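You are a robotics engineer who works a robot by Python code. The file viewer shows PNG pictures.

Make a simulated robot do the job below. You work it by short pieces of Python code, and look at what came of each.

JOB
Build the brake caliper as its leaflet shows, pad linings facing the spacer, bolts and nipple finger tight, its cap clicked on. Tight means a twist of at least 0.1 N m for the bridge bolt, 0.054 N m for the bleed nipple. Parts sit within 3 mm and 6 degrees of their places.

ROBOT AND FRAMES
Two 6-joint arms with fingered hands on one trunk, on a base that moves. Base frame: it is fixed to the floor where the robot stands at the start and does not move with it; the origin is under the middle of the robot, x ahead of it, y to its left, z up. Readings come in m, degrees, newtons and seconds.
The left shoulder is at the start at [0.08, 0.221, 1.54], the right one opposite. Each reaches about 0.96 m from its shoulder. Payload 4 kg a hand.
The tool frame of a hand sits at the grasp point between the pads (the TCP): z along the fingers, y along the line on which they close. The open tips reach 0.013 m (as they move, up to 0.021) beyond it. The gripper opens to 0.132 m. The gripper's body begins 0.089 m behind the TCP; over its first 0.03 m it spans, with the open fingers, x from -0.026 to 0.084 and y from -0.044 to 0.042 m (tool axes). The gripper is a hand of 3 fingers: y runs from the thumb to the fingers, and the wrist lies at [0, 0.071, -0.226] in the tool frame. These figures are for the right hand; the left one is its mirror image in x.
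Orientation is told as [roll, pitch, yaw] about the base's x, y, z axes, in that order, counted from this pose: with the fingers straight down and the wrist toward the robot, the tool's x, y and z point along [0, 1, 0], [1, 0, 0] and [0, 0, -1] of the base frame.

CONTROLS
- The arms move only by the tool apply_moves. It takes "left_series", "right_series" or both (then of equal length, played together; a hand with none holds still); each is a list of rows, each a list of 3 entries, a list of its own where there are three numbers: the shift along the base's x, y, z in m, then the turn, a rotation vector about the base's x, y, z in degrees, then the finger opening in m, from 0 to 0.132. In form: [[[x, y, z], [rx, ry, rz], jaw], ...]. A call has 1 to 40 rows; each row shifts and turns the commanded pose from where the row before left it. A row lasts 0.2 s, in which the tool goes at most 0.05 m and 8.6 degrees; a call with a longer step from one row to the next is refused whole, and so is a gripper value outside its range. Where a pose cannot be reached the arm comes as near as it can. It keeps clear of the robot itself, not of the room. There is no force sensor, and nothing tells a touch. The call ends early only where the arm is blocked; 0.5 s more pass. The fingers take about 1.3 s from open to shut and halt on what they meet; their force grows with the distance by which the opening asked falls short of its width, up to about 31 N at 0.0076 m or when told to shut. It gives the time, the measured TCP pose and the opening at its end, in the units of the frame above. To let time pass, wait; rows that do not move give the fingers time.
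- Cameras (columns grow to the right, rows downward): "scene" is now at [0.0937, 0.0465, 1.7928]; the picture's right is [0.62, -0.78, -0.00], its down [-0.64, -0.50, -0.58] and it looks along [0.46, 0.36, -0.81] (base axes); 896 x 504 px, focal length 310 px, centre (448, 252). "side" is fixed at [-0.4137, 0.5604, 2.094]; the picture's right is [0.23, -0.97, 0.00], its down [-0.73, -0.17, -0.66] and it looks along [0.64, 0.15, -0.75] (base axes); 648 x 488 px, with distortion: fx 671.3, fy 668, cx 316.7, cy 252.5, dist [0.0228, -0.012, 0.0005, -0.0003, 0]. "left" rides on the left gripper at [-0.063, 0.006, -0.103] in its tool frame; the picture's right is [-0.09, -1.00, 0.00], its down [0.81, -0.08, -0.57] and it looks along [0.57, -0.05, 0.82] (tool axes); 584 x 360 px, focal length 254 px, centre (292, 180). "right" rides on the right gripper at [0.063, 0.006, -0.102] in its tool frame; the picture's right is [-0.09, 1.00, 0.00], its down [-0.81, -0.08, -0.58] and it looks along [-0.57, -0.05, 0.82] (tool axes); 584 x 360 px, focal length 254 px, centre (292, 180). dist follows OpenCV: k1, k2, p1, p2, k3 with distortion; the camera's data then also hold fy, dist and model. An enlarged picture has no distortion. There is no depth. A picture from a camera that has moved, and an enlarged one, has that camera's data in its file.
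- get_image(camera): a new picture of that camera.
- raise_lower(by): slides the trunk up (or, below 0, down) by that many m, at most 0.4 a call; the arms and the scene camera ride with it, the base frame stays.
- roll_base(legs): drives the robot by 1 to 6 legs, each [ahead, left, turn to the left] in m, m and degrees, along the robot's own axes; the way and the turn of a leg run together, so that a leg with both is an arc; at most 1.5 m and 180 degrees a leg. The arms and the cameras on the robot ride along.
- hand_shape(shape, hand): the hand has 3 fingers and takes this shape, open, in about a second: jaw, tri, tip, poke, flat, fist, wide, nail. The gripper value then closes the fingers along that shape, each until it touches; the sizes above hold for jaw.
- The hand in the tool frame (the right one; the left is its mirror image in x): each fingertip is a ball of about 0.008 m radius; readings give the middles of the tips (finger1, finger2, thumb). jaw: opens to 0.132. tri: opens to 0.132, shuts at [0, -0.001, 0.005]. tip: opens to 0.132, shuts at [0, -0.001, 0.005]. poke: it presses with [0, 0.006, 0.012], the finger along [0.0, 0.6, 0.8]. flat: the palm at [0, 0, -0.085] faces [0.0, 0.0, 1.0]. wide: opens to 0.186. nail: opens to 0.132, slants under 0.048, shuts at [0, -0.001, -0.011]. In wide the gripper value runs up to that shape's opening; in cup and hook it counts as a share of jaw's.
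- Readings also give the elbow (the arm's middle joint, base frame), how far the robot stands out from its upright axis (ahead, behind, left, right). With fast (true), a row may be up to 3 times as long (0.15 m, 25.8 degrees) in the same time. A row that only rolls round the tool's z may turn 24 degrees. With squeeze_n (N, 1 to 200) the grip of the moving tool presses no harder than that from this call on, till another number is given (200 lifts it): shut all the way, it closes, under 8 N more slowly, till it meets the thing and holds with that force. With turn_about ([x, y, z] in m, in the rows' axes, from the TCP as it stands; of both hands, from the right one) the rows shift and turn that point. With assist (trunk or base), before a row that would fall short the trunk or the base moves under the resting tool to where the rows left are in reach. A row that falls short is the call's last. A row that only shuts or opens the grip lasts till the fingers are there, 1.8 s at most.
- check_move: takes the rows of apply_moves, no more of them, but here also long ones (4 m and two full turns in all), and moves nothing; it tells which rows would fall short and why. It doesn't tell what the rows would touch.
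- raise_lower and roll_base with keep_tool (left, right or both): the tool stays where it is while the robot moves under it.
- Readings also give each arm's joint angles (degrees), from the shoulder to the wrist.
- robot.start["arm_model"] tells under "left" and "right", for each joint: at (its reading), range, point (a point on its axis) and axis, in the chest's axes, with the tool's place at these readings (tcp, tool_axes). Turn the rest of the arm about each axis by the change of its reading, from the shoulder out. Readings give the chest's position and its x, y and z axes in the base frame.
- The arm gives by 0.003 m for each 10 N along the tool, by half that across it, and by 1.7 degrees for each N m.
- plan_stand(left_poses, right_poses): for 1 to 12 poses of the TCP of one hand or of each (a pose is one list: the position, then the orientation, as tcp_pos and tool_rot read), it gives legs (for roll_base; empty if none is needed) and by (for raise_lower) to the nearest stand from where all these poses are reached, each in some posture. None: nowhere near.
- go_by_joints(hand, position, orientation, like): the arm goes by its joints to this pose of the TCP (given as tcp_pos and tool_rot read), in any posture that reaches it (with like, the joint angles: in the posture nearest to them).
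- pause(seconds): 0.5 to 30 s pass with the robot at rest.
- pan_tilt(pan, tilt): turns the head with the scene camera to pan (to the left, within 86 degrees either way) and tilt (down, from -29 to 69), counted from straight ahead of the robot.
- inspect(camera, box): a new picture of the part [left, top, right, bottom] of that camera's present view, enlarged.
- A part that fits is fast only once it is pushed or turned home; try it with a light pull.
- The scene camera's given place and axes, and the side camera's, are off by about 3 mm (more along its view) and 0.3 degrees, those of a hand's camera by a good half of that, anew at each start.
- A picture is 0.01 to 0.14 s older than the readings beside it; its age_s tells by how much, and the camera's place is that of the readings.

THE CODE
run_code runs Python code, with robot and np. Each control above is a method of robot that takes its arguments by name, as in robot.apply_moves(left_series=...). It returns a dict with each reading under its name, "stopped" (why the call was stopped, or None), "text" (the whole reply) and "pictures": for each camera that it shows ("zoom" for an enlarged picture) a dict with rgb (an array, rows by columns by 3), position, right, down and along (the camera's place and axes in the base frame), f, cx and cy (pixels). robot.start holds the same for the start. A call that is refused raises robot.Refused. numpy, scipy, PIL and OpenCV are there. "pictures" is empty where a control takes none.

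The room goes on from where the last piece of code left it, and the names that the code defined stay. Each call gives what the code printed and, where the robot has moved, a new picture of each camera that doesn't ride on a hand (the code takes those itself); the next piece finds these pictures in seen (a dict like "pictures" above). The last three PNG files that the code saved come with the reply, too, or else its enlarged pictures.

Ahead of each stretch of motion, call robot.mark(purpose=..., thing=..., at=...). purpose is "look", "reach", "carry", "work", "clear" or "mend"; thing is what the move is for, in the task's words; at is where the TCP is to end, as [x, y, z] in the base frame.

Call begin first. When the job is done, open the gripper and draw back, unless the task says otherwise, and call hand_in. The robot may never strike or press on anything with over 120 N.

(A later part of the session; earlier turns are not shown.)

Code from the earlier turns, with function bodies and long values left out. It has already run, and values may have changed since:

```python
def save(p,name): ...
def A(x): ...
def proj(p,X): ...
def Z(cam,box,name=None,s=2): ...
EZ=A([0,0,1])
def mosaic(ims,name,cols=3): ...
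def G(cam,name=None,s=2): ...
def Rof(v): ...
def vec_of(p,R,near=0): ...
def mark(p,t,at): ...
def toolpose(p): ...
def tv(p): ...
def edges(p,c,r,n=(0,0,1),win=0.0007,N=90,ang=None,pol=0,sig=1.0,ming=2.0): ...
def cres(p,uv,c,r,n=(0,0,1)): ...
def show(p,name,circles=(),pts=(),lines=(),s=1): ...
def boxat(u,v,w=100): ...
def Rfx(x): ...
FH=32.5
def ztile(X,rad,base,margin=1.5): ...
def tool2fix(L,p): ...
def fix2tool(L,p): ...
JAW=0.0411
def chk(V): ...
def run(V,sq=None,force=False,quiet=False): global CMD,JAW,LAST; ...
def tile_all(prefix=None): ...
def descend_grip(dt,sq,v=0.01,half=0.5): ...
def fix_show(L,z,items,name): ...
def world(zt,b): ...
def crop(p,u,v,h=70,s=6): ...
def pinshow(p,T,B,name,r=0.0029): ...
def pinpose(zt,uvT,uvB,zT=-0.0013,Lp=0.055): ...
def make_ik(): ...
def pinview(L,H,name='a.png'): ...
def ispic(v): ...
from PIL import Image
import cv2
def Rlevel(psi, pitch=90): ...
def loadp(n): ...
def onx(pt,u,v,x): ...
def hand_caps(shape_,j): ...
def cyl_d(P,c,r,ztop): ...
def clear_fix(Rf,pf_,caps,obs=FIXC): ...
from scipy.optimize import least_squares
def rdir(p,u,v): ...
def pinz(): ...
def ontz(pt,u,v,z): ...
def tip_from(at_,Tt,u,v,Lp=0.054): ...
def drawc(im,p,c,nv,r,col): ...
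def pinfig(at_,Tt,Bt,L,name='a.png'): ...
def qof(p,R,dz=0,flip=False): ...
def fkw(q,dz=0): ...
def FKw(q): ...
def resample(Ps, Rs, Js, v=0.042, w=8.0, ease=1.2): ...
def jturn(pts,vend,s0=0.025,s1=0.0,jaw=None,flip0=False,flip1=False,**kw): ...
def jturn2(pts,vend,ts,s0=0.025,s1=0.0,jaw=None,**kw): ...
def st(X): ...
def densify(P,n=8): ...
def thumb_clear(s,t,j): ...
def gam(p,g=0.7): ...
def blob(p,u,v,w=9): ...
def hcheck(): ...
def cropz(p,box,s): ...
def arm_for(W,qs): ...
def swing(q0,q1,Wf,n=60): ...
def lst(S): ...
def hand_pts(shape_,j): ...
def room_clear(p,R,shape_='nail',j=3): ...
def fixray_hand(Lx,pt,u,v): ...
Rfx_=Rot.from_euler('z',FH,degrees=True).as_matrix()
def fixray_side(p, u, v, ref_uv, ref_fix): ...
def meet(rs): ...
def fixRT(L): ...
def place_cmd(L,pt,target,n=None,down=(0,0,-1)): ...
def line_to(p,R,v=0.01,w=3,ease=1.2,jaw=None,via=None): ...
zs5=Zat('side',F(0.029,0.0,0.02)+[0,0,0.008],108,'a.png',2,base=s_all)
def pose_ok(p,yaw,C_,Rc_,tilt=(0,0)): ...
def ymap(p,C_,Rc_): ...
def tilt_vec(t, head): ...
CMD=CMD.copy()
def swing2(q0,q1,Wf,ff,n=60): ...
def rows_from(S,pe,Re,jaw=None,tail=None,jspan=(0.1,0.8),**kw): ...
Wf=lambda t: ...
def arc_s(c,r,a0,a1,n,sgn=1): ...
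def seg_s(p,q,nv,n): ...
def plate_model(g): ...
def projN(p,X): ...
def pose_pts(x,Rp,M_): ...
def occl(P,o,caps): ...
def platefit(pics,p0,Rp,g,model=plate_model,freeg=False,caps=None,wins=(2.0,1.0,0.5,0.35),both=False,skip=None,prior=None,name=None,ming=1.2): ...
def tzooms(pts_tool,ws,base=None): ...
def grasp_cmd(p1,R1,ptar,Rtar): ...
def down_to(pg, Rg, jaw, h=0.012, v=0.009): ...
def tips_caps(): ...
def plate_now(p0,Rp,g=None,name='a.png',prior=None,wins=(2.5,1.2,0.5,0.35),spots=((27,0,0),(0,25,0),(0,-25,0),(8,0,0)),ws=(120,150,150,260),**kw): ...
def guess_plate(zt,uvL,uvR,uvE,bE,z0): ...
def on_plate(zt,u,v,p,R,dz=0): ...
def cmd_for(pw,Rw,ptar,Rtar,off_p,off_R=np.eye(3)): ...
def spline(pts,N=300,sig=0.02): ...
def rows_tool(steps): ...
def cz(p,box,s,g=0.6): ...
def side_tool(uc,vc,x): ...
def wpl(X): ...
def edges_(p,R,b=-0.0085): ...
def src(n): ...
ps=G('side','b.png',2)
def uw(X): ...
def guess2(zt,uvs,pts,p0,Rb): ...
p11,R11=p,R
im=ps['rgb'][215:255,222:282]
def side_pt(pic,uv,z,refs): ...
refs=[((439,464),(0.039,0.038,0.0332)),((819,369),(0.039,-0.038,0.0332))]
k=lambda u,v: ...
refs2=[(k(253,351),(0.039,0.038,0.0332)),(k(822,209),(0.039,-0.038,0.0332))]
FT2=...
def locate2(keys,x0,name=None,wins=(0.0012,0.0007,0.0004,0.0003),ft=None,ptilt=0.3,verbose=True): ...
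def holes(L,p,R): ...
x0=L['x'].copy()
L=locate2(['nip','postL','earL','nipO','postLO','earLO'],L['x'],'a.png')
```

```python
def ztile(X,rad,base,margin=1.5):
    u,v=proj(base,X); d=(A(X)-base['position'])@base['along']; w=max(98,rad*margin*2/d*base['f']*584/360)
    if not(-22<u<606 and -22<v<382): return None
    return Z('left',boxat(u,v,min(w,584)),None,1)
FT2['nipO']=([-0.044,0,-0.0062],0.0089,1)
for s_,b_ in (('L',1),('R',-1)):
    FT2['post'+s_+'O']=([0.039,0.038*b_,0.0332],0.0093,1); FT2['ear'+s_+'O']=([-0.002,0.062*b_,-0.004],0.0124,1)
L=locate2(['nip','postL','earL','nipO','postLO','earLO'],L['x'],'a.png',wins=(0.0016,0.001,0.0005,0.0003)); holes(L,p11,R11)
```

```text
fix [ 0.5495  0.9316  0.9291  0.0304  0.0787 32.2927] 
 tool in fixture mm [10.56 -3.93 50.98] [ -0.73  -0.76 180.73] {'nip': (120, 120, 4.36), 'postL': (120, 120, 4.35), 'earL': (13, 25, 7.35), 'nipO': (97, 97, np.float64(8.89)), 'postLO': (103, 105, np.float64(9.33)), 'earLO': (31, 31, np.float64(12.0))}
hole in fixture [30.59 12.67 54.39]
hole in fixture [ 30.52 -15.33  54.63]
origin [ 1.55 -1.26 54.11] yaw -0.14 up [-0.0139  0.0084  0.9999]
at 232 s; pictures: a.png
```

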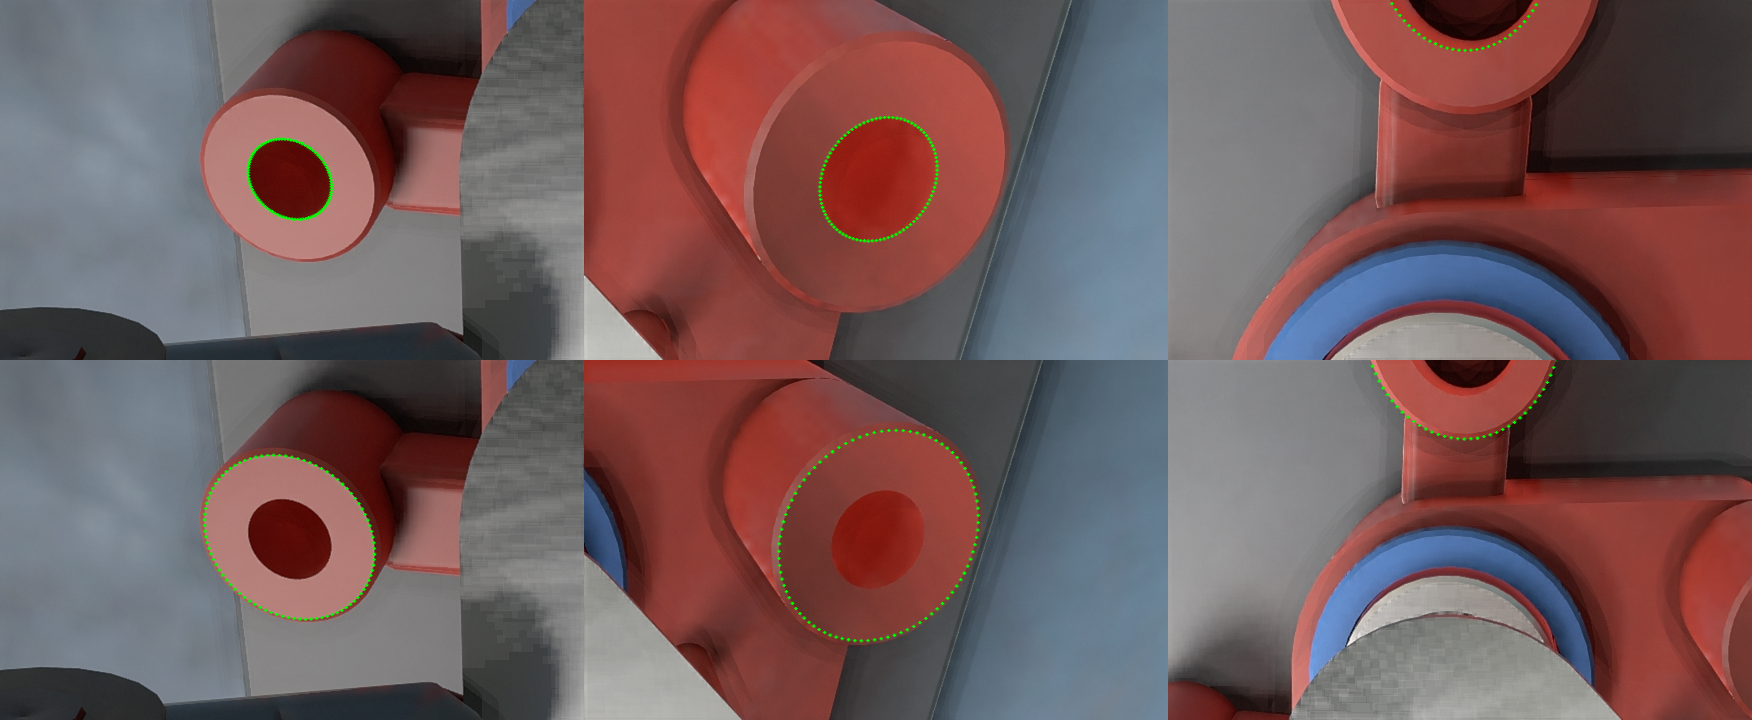

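```python
ph=p11+R11@np.array([0.029,0,0])
d=Rfx_@(np.array([0.0292,0.0001,0.0467])-tool2fix(L,ph)); print(d)
V=np.array([np.r_[CMD[:3]+d*np.array([f1,f1,f2]),CMD[3:],JAW] for f1,f2 in ((0.4,0.25),(0.9,0.65),(1,1))])
mark('carry','shim',V[-1]-[0,0,0.038,0,0,0,0])
run(V,sq=8)
pl=G('left','c.png',2)
p,R,g=plate_now(p11,R11,name='b.png',wins=(1.2,0.5,0.35)); edges_(p,R,0); p11,R11=p,R
L=locate2(['nip','postL','nipO','postLO','earLO'],np.r_[L['x'][:3]+(tv(pl)-CMD)[:3]-[-0.0024,0.001,0.0005],L['x'][3:]],'a.png',wins=(0.002,0.0012,0.0005,0.0003)); holes(L,p11,R11)
```

```text
[-0.0019  0.0005 -0.0078]
t 233.4 stop None | tcp [0.5585 0.936  0.9735] tilt [-0.09 -1.14] yaw 213.29 | meas-cmd mm [-2.6  2.7  1.8] [-0.35 -0.16 -0.15] | open 0.0393 trunk 1.5793
plate at [-2.75  8.93 -3.3 ] a [ 0.0147 -0.9999 -0.001 ] up [ 0.0054  0.0011 -1.    ] n 214 med 0.031 g [17.   25.    0.    3.55  7.5 ]
front edge [-3.   25.93 -3.28] back edge [ -2.21 -27.57  -3.34]
tips in plate frame [[-20.6, 8.8, 6.9], [-19.8, -15.7, 6.2], [36.1, -2.5, 9.9]]
fix [ 0.5495  0.9325  0.9301  0.0106 -0.0916 32.3779] 
 tool in fixture mm [ 9.58 -2.01 43.61] [ -0.61  -0.79 180.79] {'nip': (120, 120, 4.36), 'postL': (120, 120, 4.35), 'nipO': (100, 105, np.float64(8.89)), 'postLO': (96, 103, np.float64(9.34)), 'earLO': (53, 54, np.float64(11.93))}
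hole in fixture [29.58 14.63 47.11]
hole in fixture [ 29.56 -13.37  47.26]
origin [ 0.57  0.65 46.76] yaw -0.05 up [-0.0148  0.0053  0.9999]
at 233 s; pictures: scene, side, c.png, b.png, a.png
```

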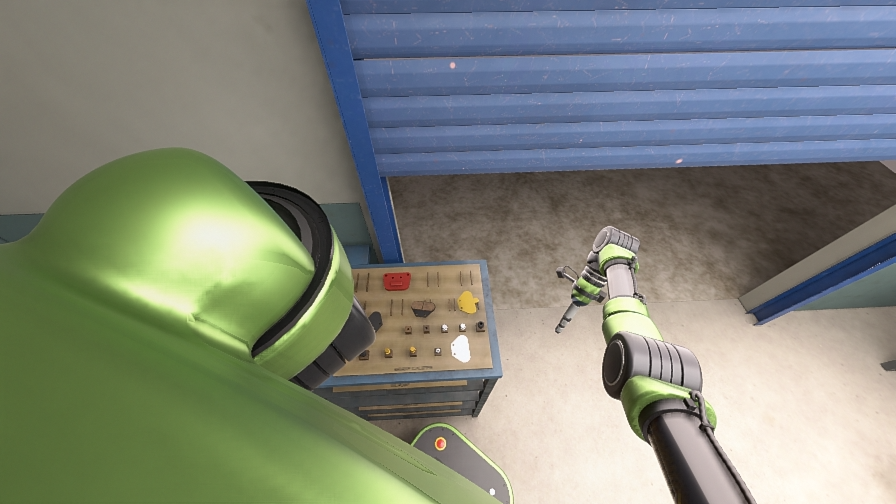

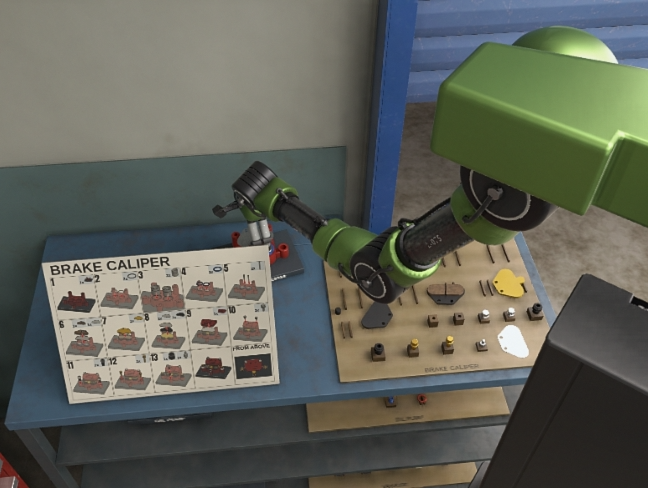

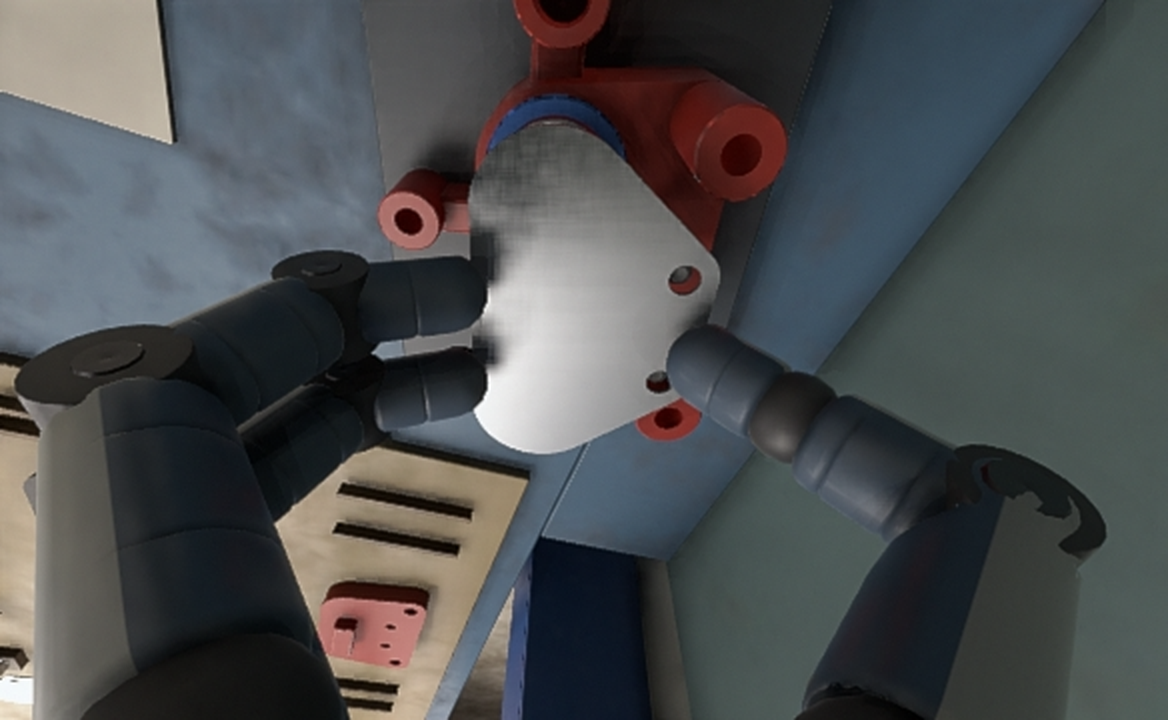

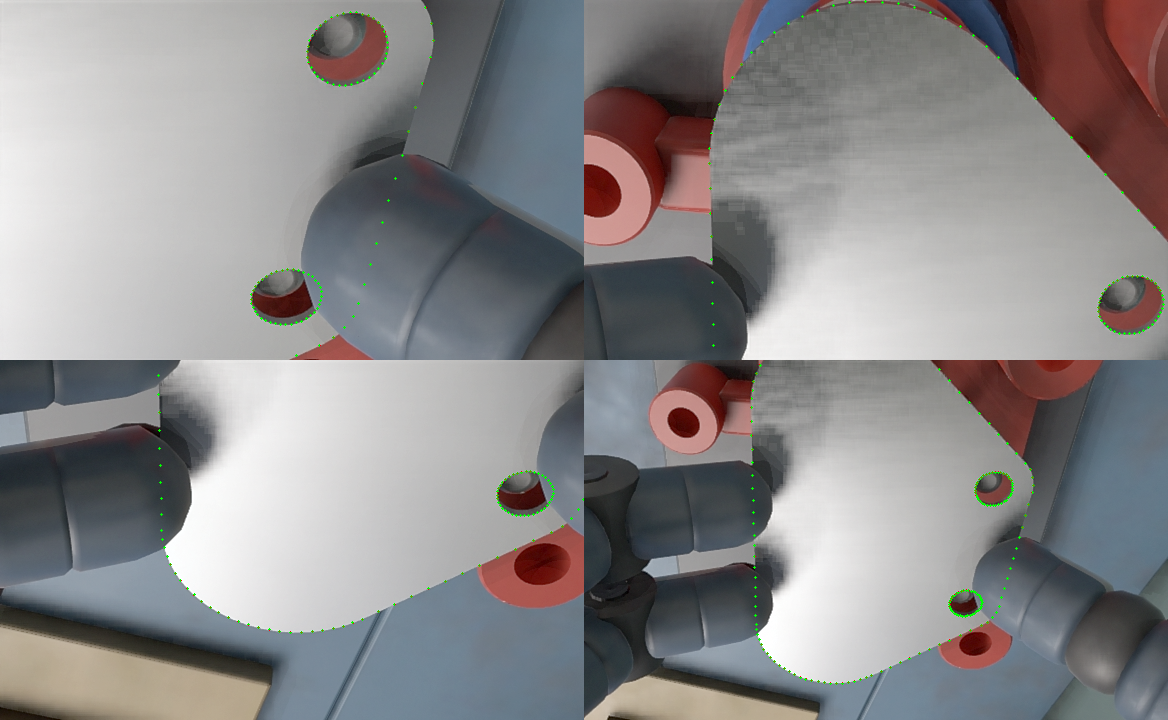

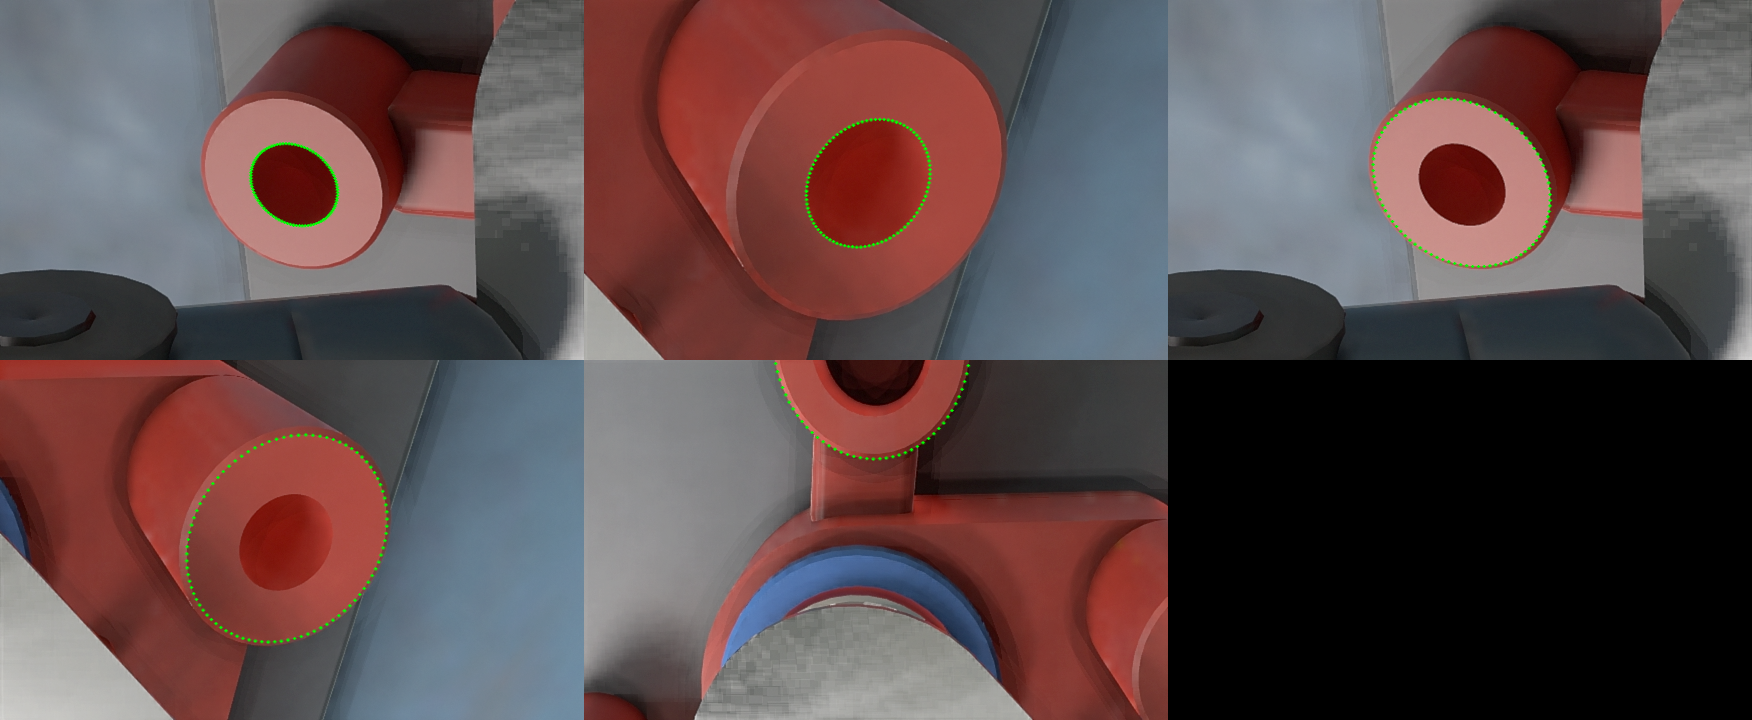

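```python
def pin_tiles(L,tops,name='a.png',w=60,rs=(0.002,0.003),dz=(0,-0.001)):
    pts=[fix2tool(L,t) for t in tops]; zs=tzooms(pts,[w]*len(pts)); ims=[]
    up=L['R'].T@EZ
    for z,c in zip(zs,pts):
        im=gam(z,0.8)['rgb'].copy()
        for r,d in zip(rs,dz): drawc(im,z,c+up*d,up,r,(0,255,0))
        ims.append(im)
    mosaic(ims,name,2); return zs
zs=pin_tiles(L,[(0.029,0.0142,0.043),(0.0294,-0.0141,0.043)],w=36)
```

```text
at 233 s; pictures: a.png
```

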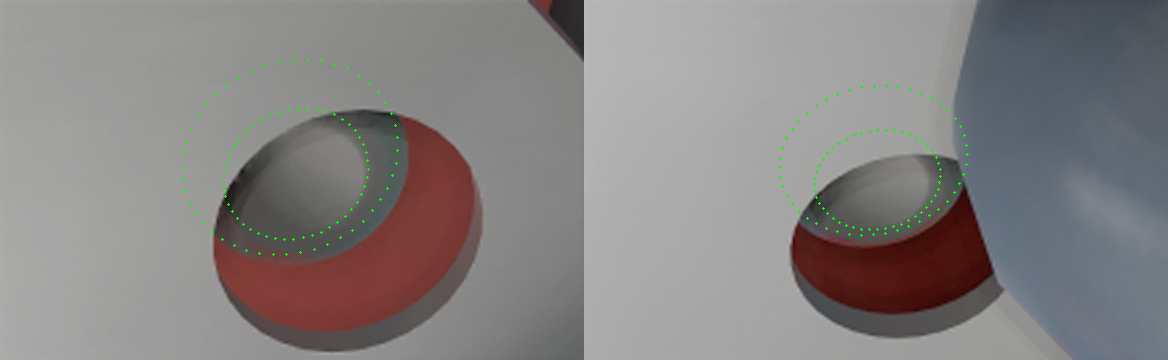

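```python
dl=Rfx_@np.array([-0.0003,-0.0008,0])
V=np.array([np.r_[CMD[:3]+dl*f+[0,0,-z/1000],CMD[3:],JAW] for f,z in ((1,0.6),(1,1.5),(1,2.5),(1,3.5),(1,4.5),(1,5.7),(1,7.2))])
run(V,sq=8)
pl=G('left','c.png',2)
p,R,g=plate_now(p11,R11,name='b.png',wins=(1.2,0.5,0.35)); edges_(p,R,0); p11,R11=p,R
def x_guess(L):
    # fixture pose in the camera's present world frame, if the hand moved as commanded
    b=G('left'); t,Rt=toolpose(b); dR=Rof(CMD)@Rof(L['cmd']).T
    pf=L['p']+Rfx_.T@(CMD[:3]-L['cmd'][:3]); Rf=Rfx_.T@dR@Rfx_@L['R']; Rw=Rt@Rf.T
    return np.r_[t-Rw@pf,0,0,FH] if False else np.r_[t-Rfx(L['x'])@pf,L['x'][3:]]
L=locate2(['nip','postL','nipO','postLO','earLO'],x_guess(L),None,wins=(0.002,0.0012,0.0005,0.0003)); holes(L,p11,R11)
```

```text
t 235.1 stop None | tcp [0.5566 0.9345 0.967 ] tilt [-0.09 -1.14] yaw 213.29 | meas-cmd mm [-4.7  2.   2.5] [-0.35 -0.16 -0.15] | open 0.0393 trunk 1.5793
plate at [-2.77  8.93 -3.3 ] a [ 0.0151 -0.9999 -0.0019] up [ 0.005  0.002 -1.   ] n 213 med 0.031 g [17.   25.    0.    3.55  7.5 ]
front edge [-3.03 25.93 -3.27] back edge [ -2.22 -27.57  -3.37]
tips in plate frame [[-20.6, 8.8, 6.9], [-19.8, -15.7, 6.2], [36.1, -2.5, 9.8]]
fix [ 0.5491  0.9315  0.9294  0.3105  0.3576 32.7714] 
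 tool in fixture mm [ 8.6  -1.73 36.73] [ -1.17  -0.97 180.46] {'nip': (120, 120, 4.36), 'postL': (120, 120, 4.35), 'nipO': (101, 110, np.float64(8.91)), 'postLO': (29, 78, np.float64(9.79)), 'earLO': (35, 47, np.float64(11.7))}
hole in fixture [28.69 14.83 40.16]
hole in fixture [ 28.49 -13.16  40.59]
origin [-0.41  1.03 39.83] yaw -0.39 up [-0.0188  0.0153  0.9997]
at 235 s; pictures: scene, side, c.png, b.png
```

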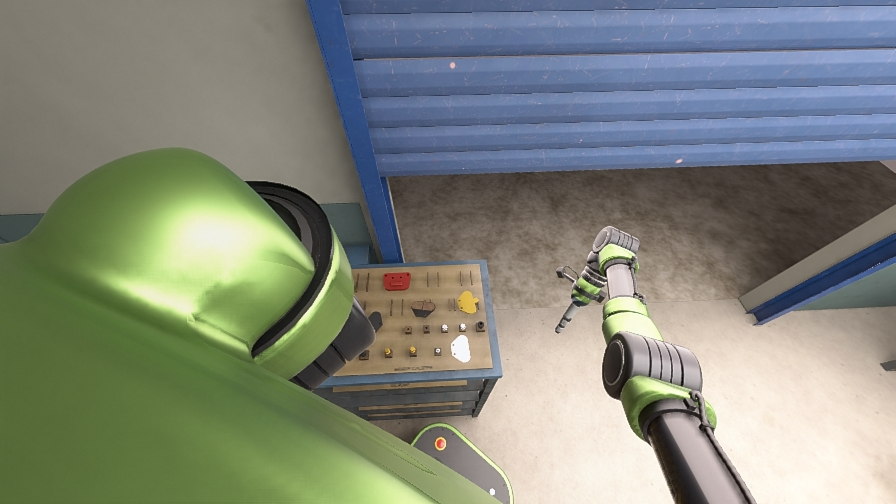

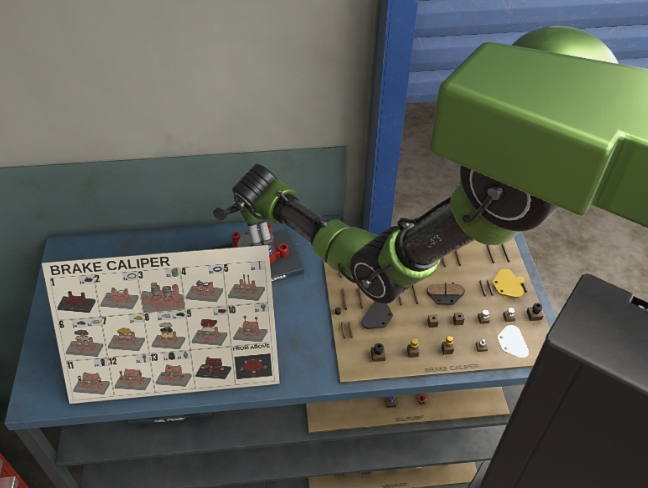

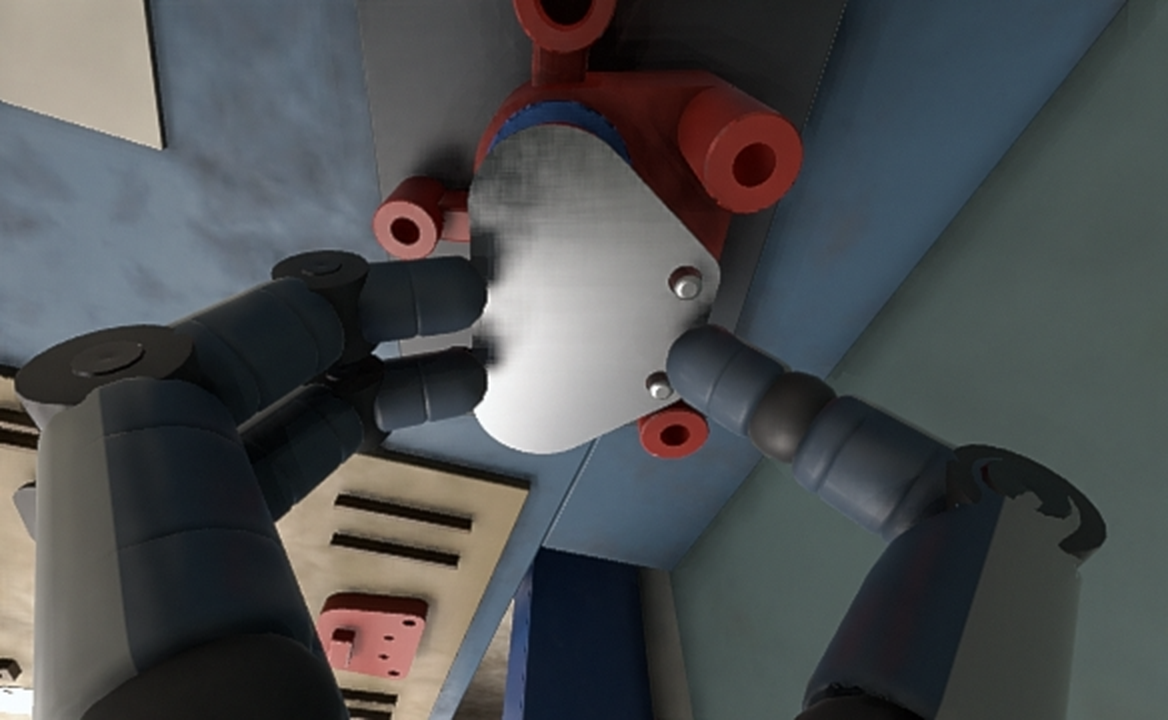

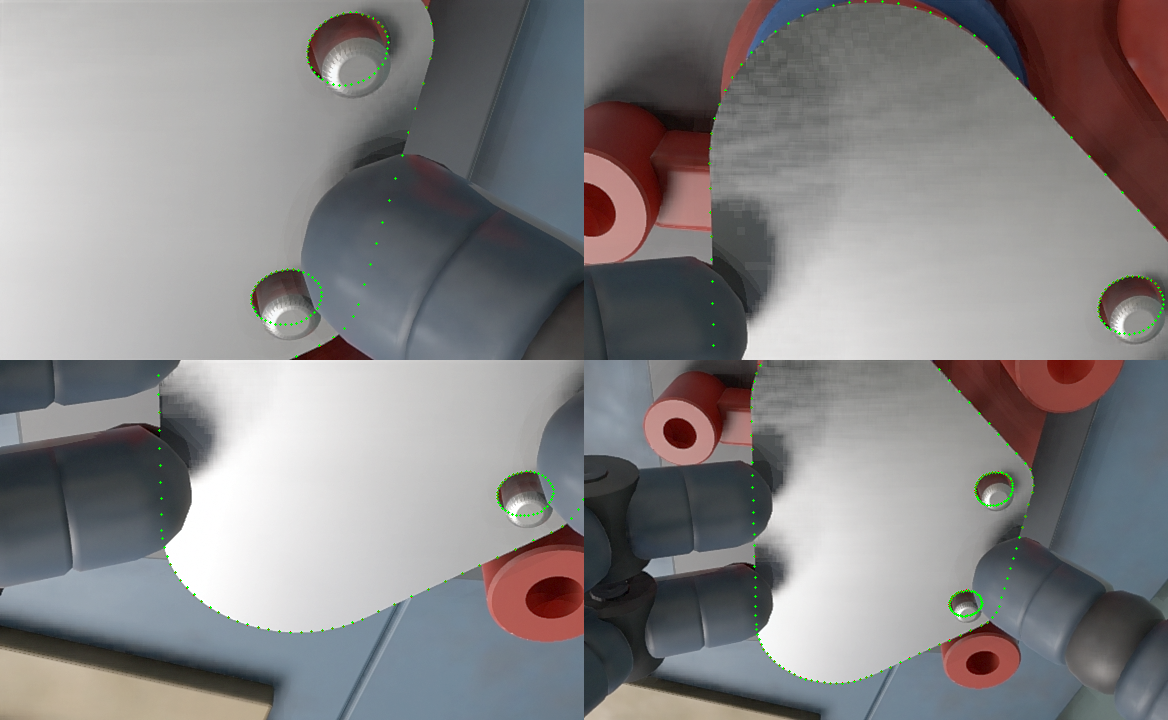

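```python
L=locate2(['nip','postL','postR','nipO'],np.r_[L['x'][:3],0,0,FH],None,wins=(0.002,0.0012,0.0005,0.0003)); holes(L,p11,R11)
ph=p11+R11@np.array([0.029,0,0])
d=Rfx_@(np.array([0.0291,0.0,0.022])-tool2fix(L,ph)); print(d)
V=np.array([np.r_[CMD[:3]+d*np.array([f1,f1,f2]),CMD[3:],JAW] for f1,f2 in ((0.6,0.1),(1,0.3),(1,0.55),(1,0.8),(1,1))])
run(V,sq=8)
pl=G('left','c.png',2)
p,R,g=plate_now(p11,R11,name='b.png',wins=(1.2,0.5,0.35)); edges_(p,R,0); p11,R11=p,R
L=locate2(['nip','postL','postR','earL'],x_guess(L),'a.png',wins=(0.002,0.0012,0.0005,0.0003)); holes(L,p11,R11)
```

```text
fix [ 0.5492  0.9312  0.9291 -0.2142  0.2232 32.4414] 
 tool in fixture mm [ 8.54 -1.74 37.06] [ -0.65  -1.14 180.79] {'nip': (120, 120, 4.36), 'postL': (120, 120, 4.35), 'postR': (120, 120, 4.35), 'nipO': (102, 112, np.float64(8.9))}
hole in fixture [28.52 14.9  40.7 ]
hole in fixture [ 28.48 -13.1   40.88]
origin [-0.49  0.94 40.15] yaw -0.07 up [-0.0219  0.0062  0.9997]
[ 0.001  -0.0004 -0.0188]
t 236.4 stop None | tcp [0.5585 0.9336 0.9463] tilt [-0.09 -1.14] yaw 213.29 | meas-cmd mm [-3.8  1.6  0.6] [-0.35 -0.16 -0.15] | open 0.0393 trunk 1.5793
plate at [-2.72  8.91 -3.29] a [ 0.0142 -0.9999  0.0005] up [ 0.0058 -0.0004 -1.    ] n 205 med 0.034 g [17.   25.    0.    3.55  7.5 ]
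front edge [-2.96 25.91 -3.3 ] back edge [ -2.2  -27.59  -3.28]
tips in plate frame [[-20.6, 8.8, 6.8], [-19.9, -15.7, 6.2], [36.0, -2.5, 9.9]]
fix [ 0.5501  0.931   0.9283 -0.1903  0.2297 32.354 ] 
 tool in fixture mm [ 8.96 -3.41 17.22] [ -0.67  -1.14 180.83] {'nip': (80, 86, 4.36), 'postL': (120, 120, 4.35), 'postR': (120, 120, 4.35), 'earL': (44, 44, 7.35)}
hole in fixture [28.94 13.23 20.79]
hole in fixture [ 28.95 -14.76  20.95]
origin [-0.05 -0.78 20.31] yaw 0.02 up [-0.0194  0.006   0.9998]
at 236 s; pictures: scene, side, c.png, b.png, a.png
```

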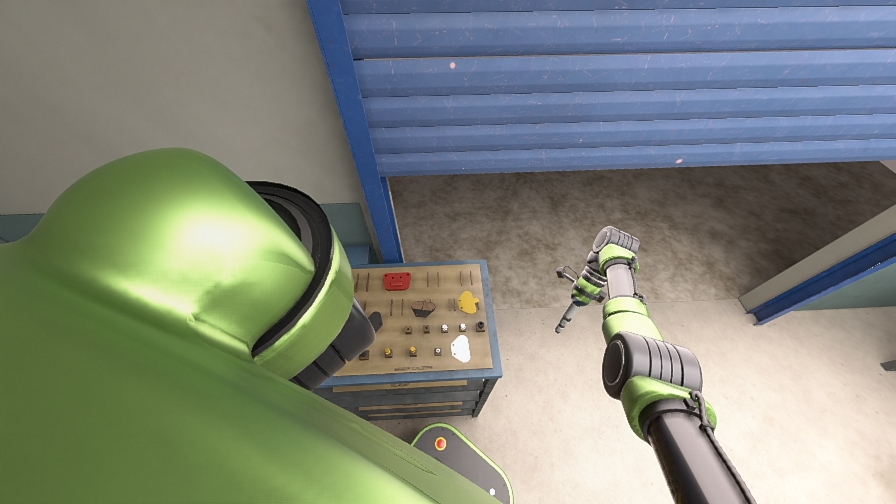

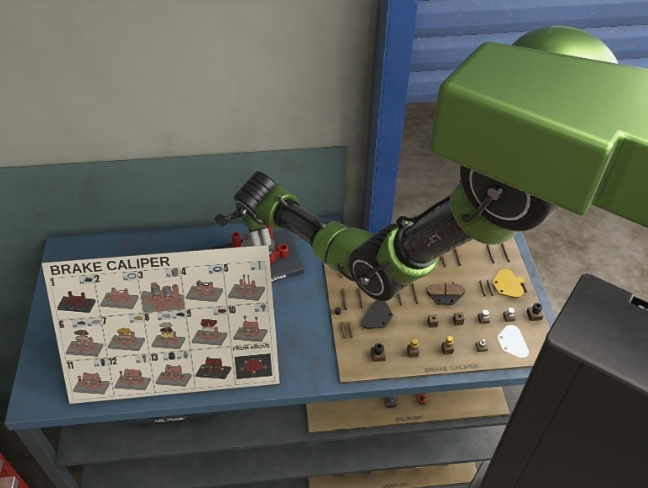

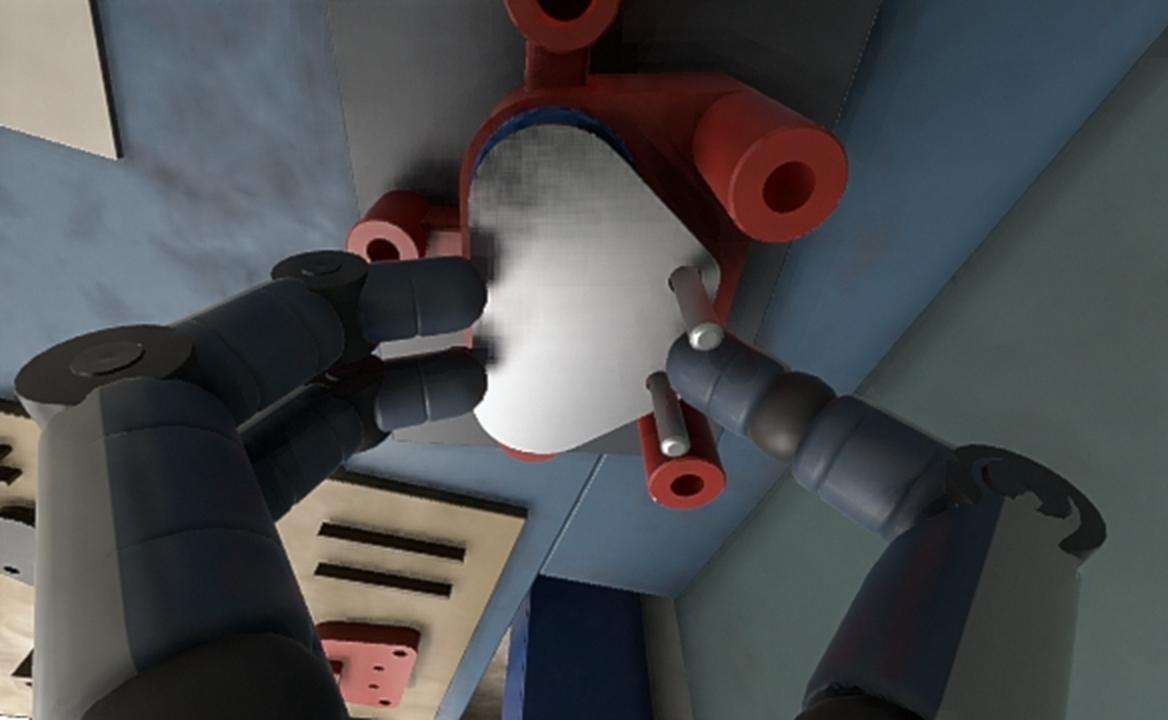

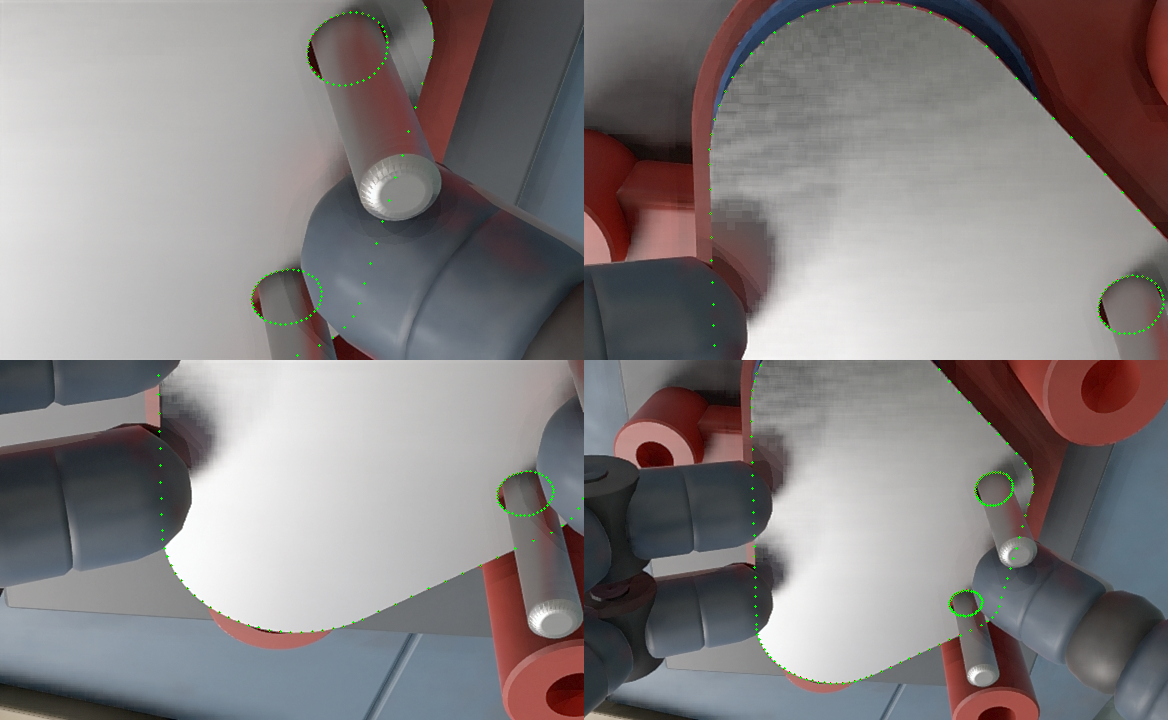

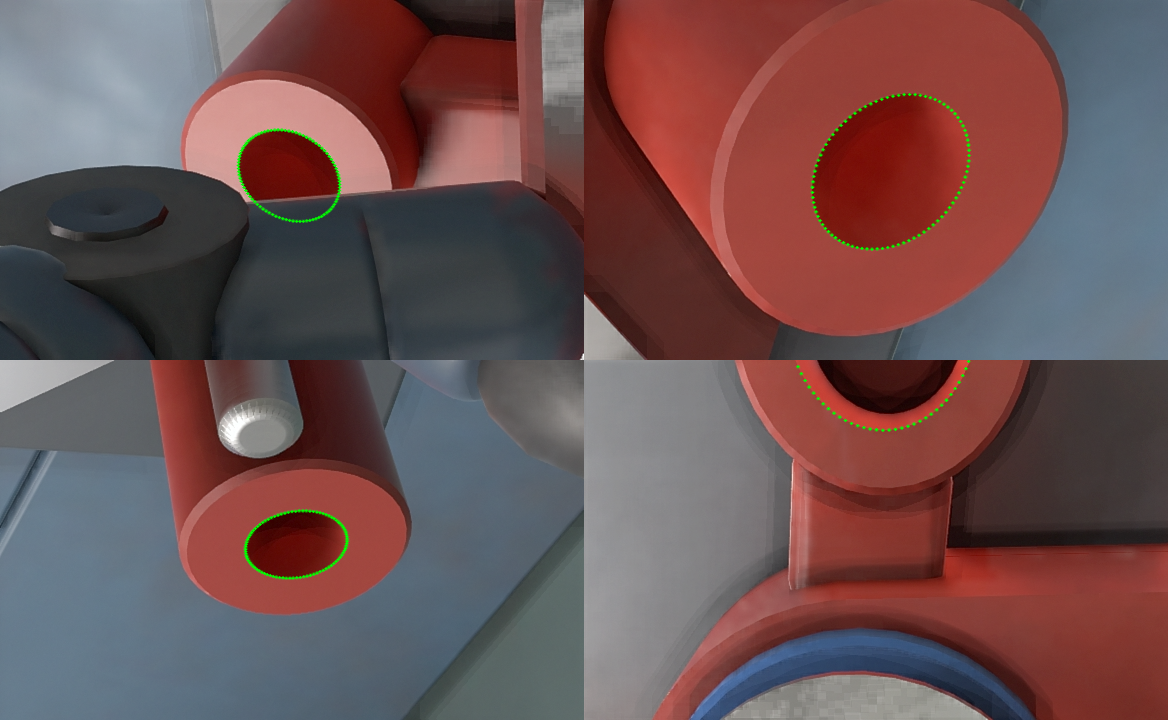

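```python
d=Rfx_@(np.array([0.0,-0.0001,0.0088])-tool2fix(L,p11)); print(d)
V=np.array([np.r_[CMD[:3]+d*np.array([f1,f1,f2]),CMD[3:],JAW] for f1,f2 in ((0.7,0.25),(1,0.6),(1,0.87),(1,1))])
run(V,sq=8)
p,R,g=plate_now(p11,R11,name='b.png',wins=(1.2,0.5,0.35)); edges_(p,R,0); p11,R11=p,R
L=locate2(['postL','postR','earL','earLO','postRO'],x_guess(L),'a.png',wins=(0.002,0.0012,0.0005,0.0003)); holes(L,p11,R11)
```

```text
[-0.0003  0.0006 -0.0115]
t 237.5 stop None | tcp [0.5595 0.9343 0.9357] tilt [-0.15 -1.05] yaw 213.3 | meas-cmd mm [-2.4  1.7  1.5] [-0.41 -0.07 -0.14] | open 0.0393 trunk 1.5793
plate at [-2.77  8.93 -3.29] a [ 0.015  -0.9999 -0.0017] up [ 0.0039  0.0017 -1.    ] n 209 med 0.03 g [17.   25.    0.    3.55  7.5 ]
front edge [-3.03 25.93 -3.26] back edge [ -2.22 -27.57  -3.35]
tips in plate frame [[-20.6, 8.7, 6.9], [-19.8, -15.7, 6.2], [36.1, -2.5, 9.9]]
fix [ 0.5494  0.9309  0.9294 -0.1517  0.0462 32.3182] 
 tool in fixture mm [ 9.49 -2.97  5.93] [ -0.7   -1.02 180.78] {'postL': (120, 120, 4.35), 'postR': (115, 120, 4.35), 'earL': (45, 45, 7.35), 'earLO': (46, 46, np.float64(11.9)), 'postRO': (108, 113, np.float64(9.39))}
hole in fixture [29.48 13.69  9.48]
hole in fixture [ 29.44 -14.31   9.71]
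origin [ 0.47 -0.28  9.03] yaw -0.07 up [-0.0195  0.0083  0.9998]
at 238 s; pictures: scene, side, b.png, a.png
```

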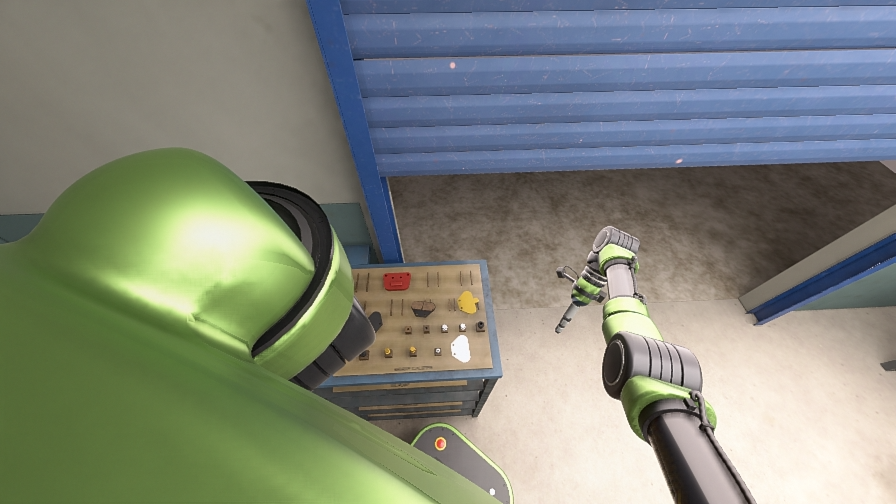

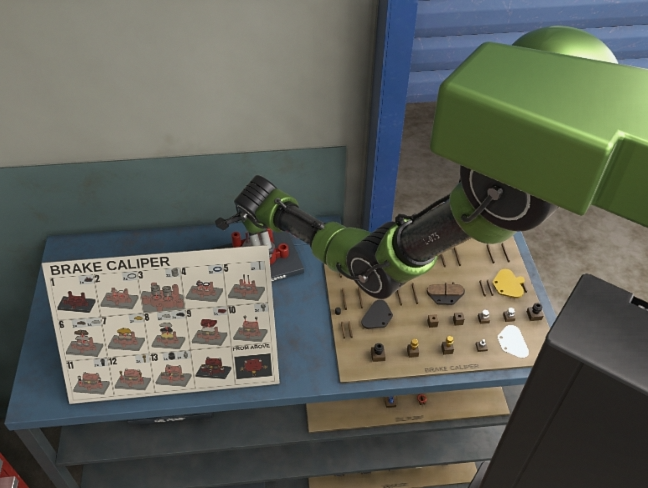

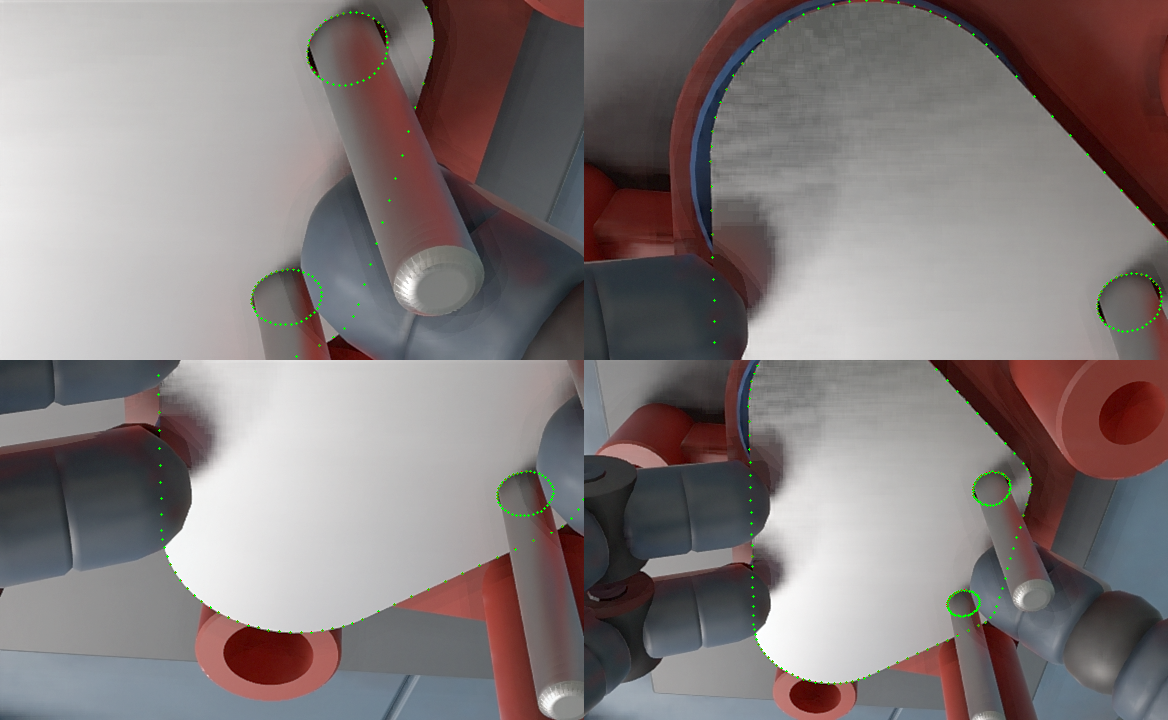

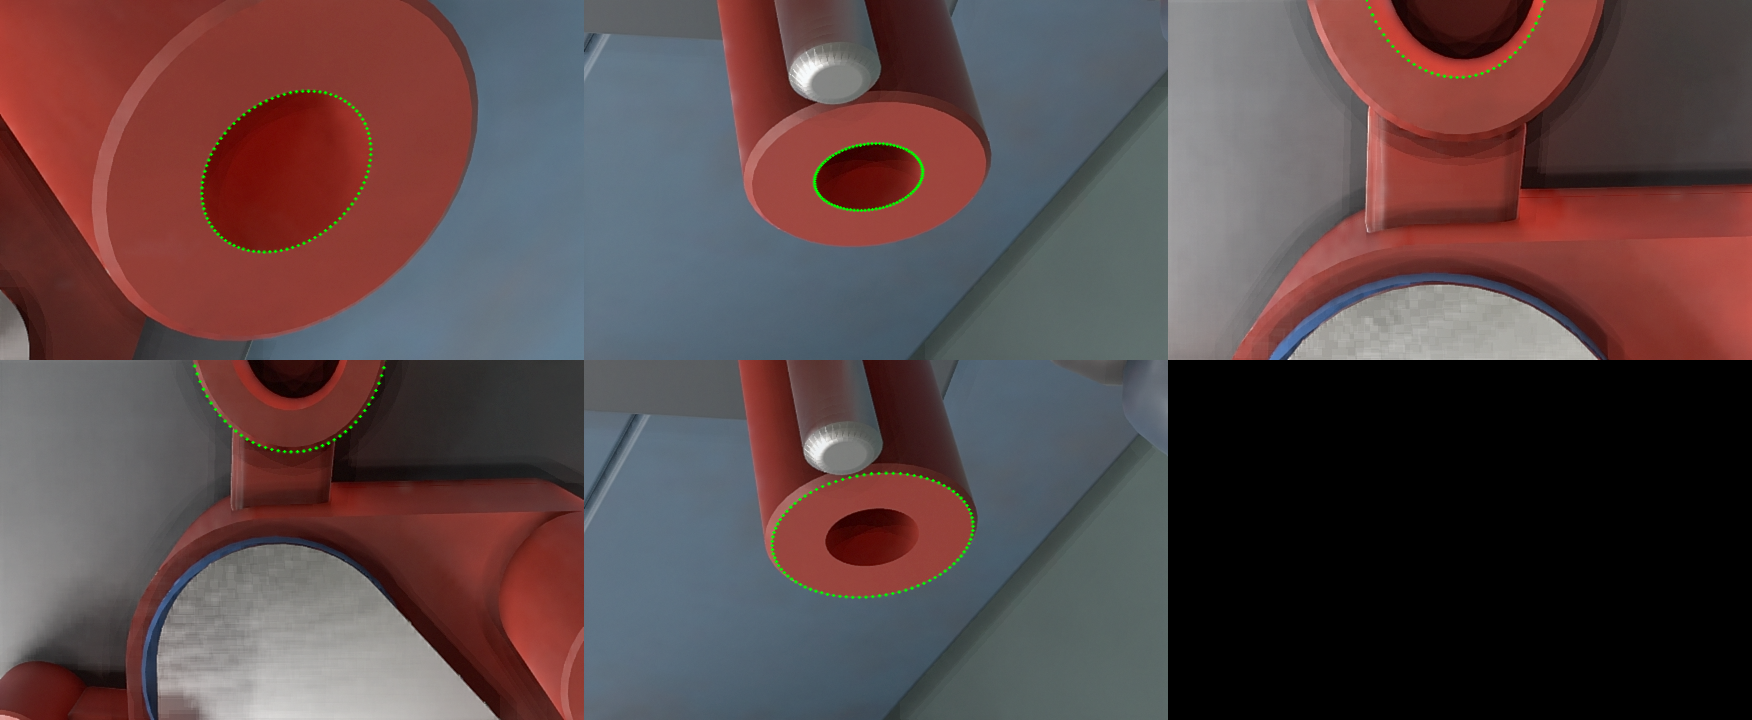

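```python
V=np.array([np.r_[CMD[:3]+[0,0,z/1000],CMD[3:],j] for z,j in ((-0.4,0.042),(-0.4,0.048),(-0.4,0.048),(4,0.048),(20,0.048),(42,0.048),(55,0.048))])
mark('clear','shim',V[-1])
run(V,sq=8)
pl=G('left','c.png',2)
L=locate2(['nip','postL','postR','nipO','postLO'],x_guess(L),None,wins=(0.002,0.0012,0.0005,0.0003))
p,R,g=plate_now(fix2tool(L,[0,0,0.0082]),L['R'].T,name='b.png',wins=(1.5,0.8,0.5,0.35),ws=(90,100,100,180),skip=None); holes(L,p,R)
```

```text
t 240.0 stop None | tcp [0.558  0.935  0.9898] tilt [-0.09 -1.14] yaw 213.19 | meas-cmd mm [-3.9  2.4  0.6] [-0.36 -0.16 -0.25] | open 0.0485 trunk 1.5793
fix [ 0.5494  0.9313  0.9284 -0.2818  0.2724 32.2886] 
 tool in fixture mm [ 9.26 -2.97 59.98] [ -0.59  -1.17 180.84] {'nip': (120, 120, 4.36), 'postL': (120, 120, 4.35), 'postR': (120, 120, 4.35), 'nipO': (97, 103, np.float64(8.9)), 'postLO': (97, 97, np.float64(9.4))}
plate at [-3.68  9.64 51.59] a [ 0.0139 -0.9997  0.0191] up [ 0.0093 -0.019  -0.9998] n 266 med 0.025 g [17.   25.    0.    3.55  7.5 ]
hole in fixture [29.61 14.05  8.19]
hole in fixture [ 29.63 -13.95   8.22]
origin [0.62 0.04 8.17] yaw 0.04 up [-0.0012  0.0013  1.    ]
at 240 s; pictures: scene, side, c.png, b.png
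```

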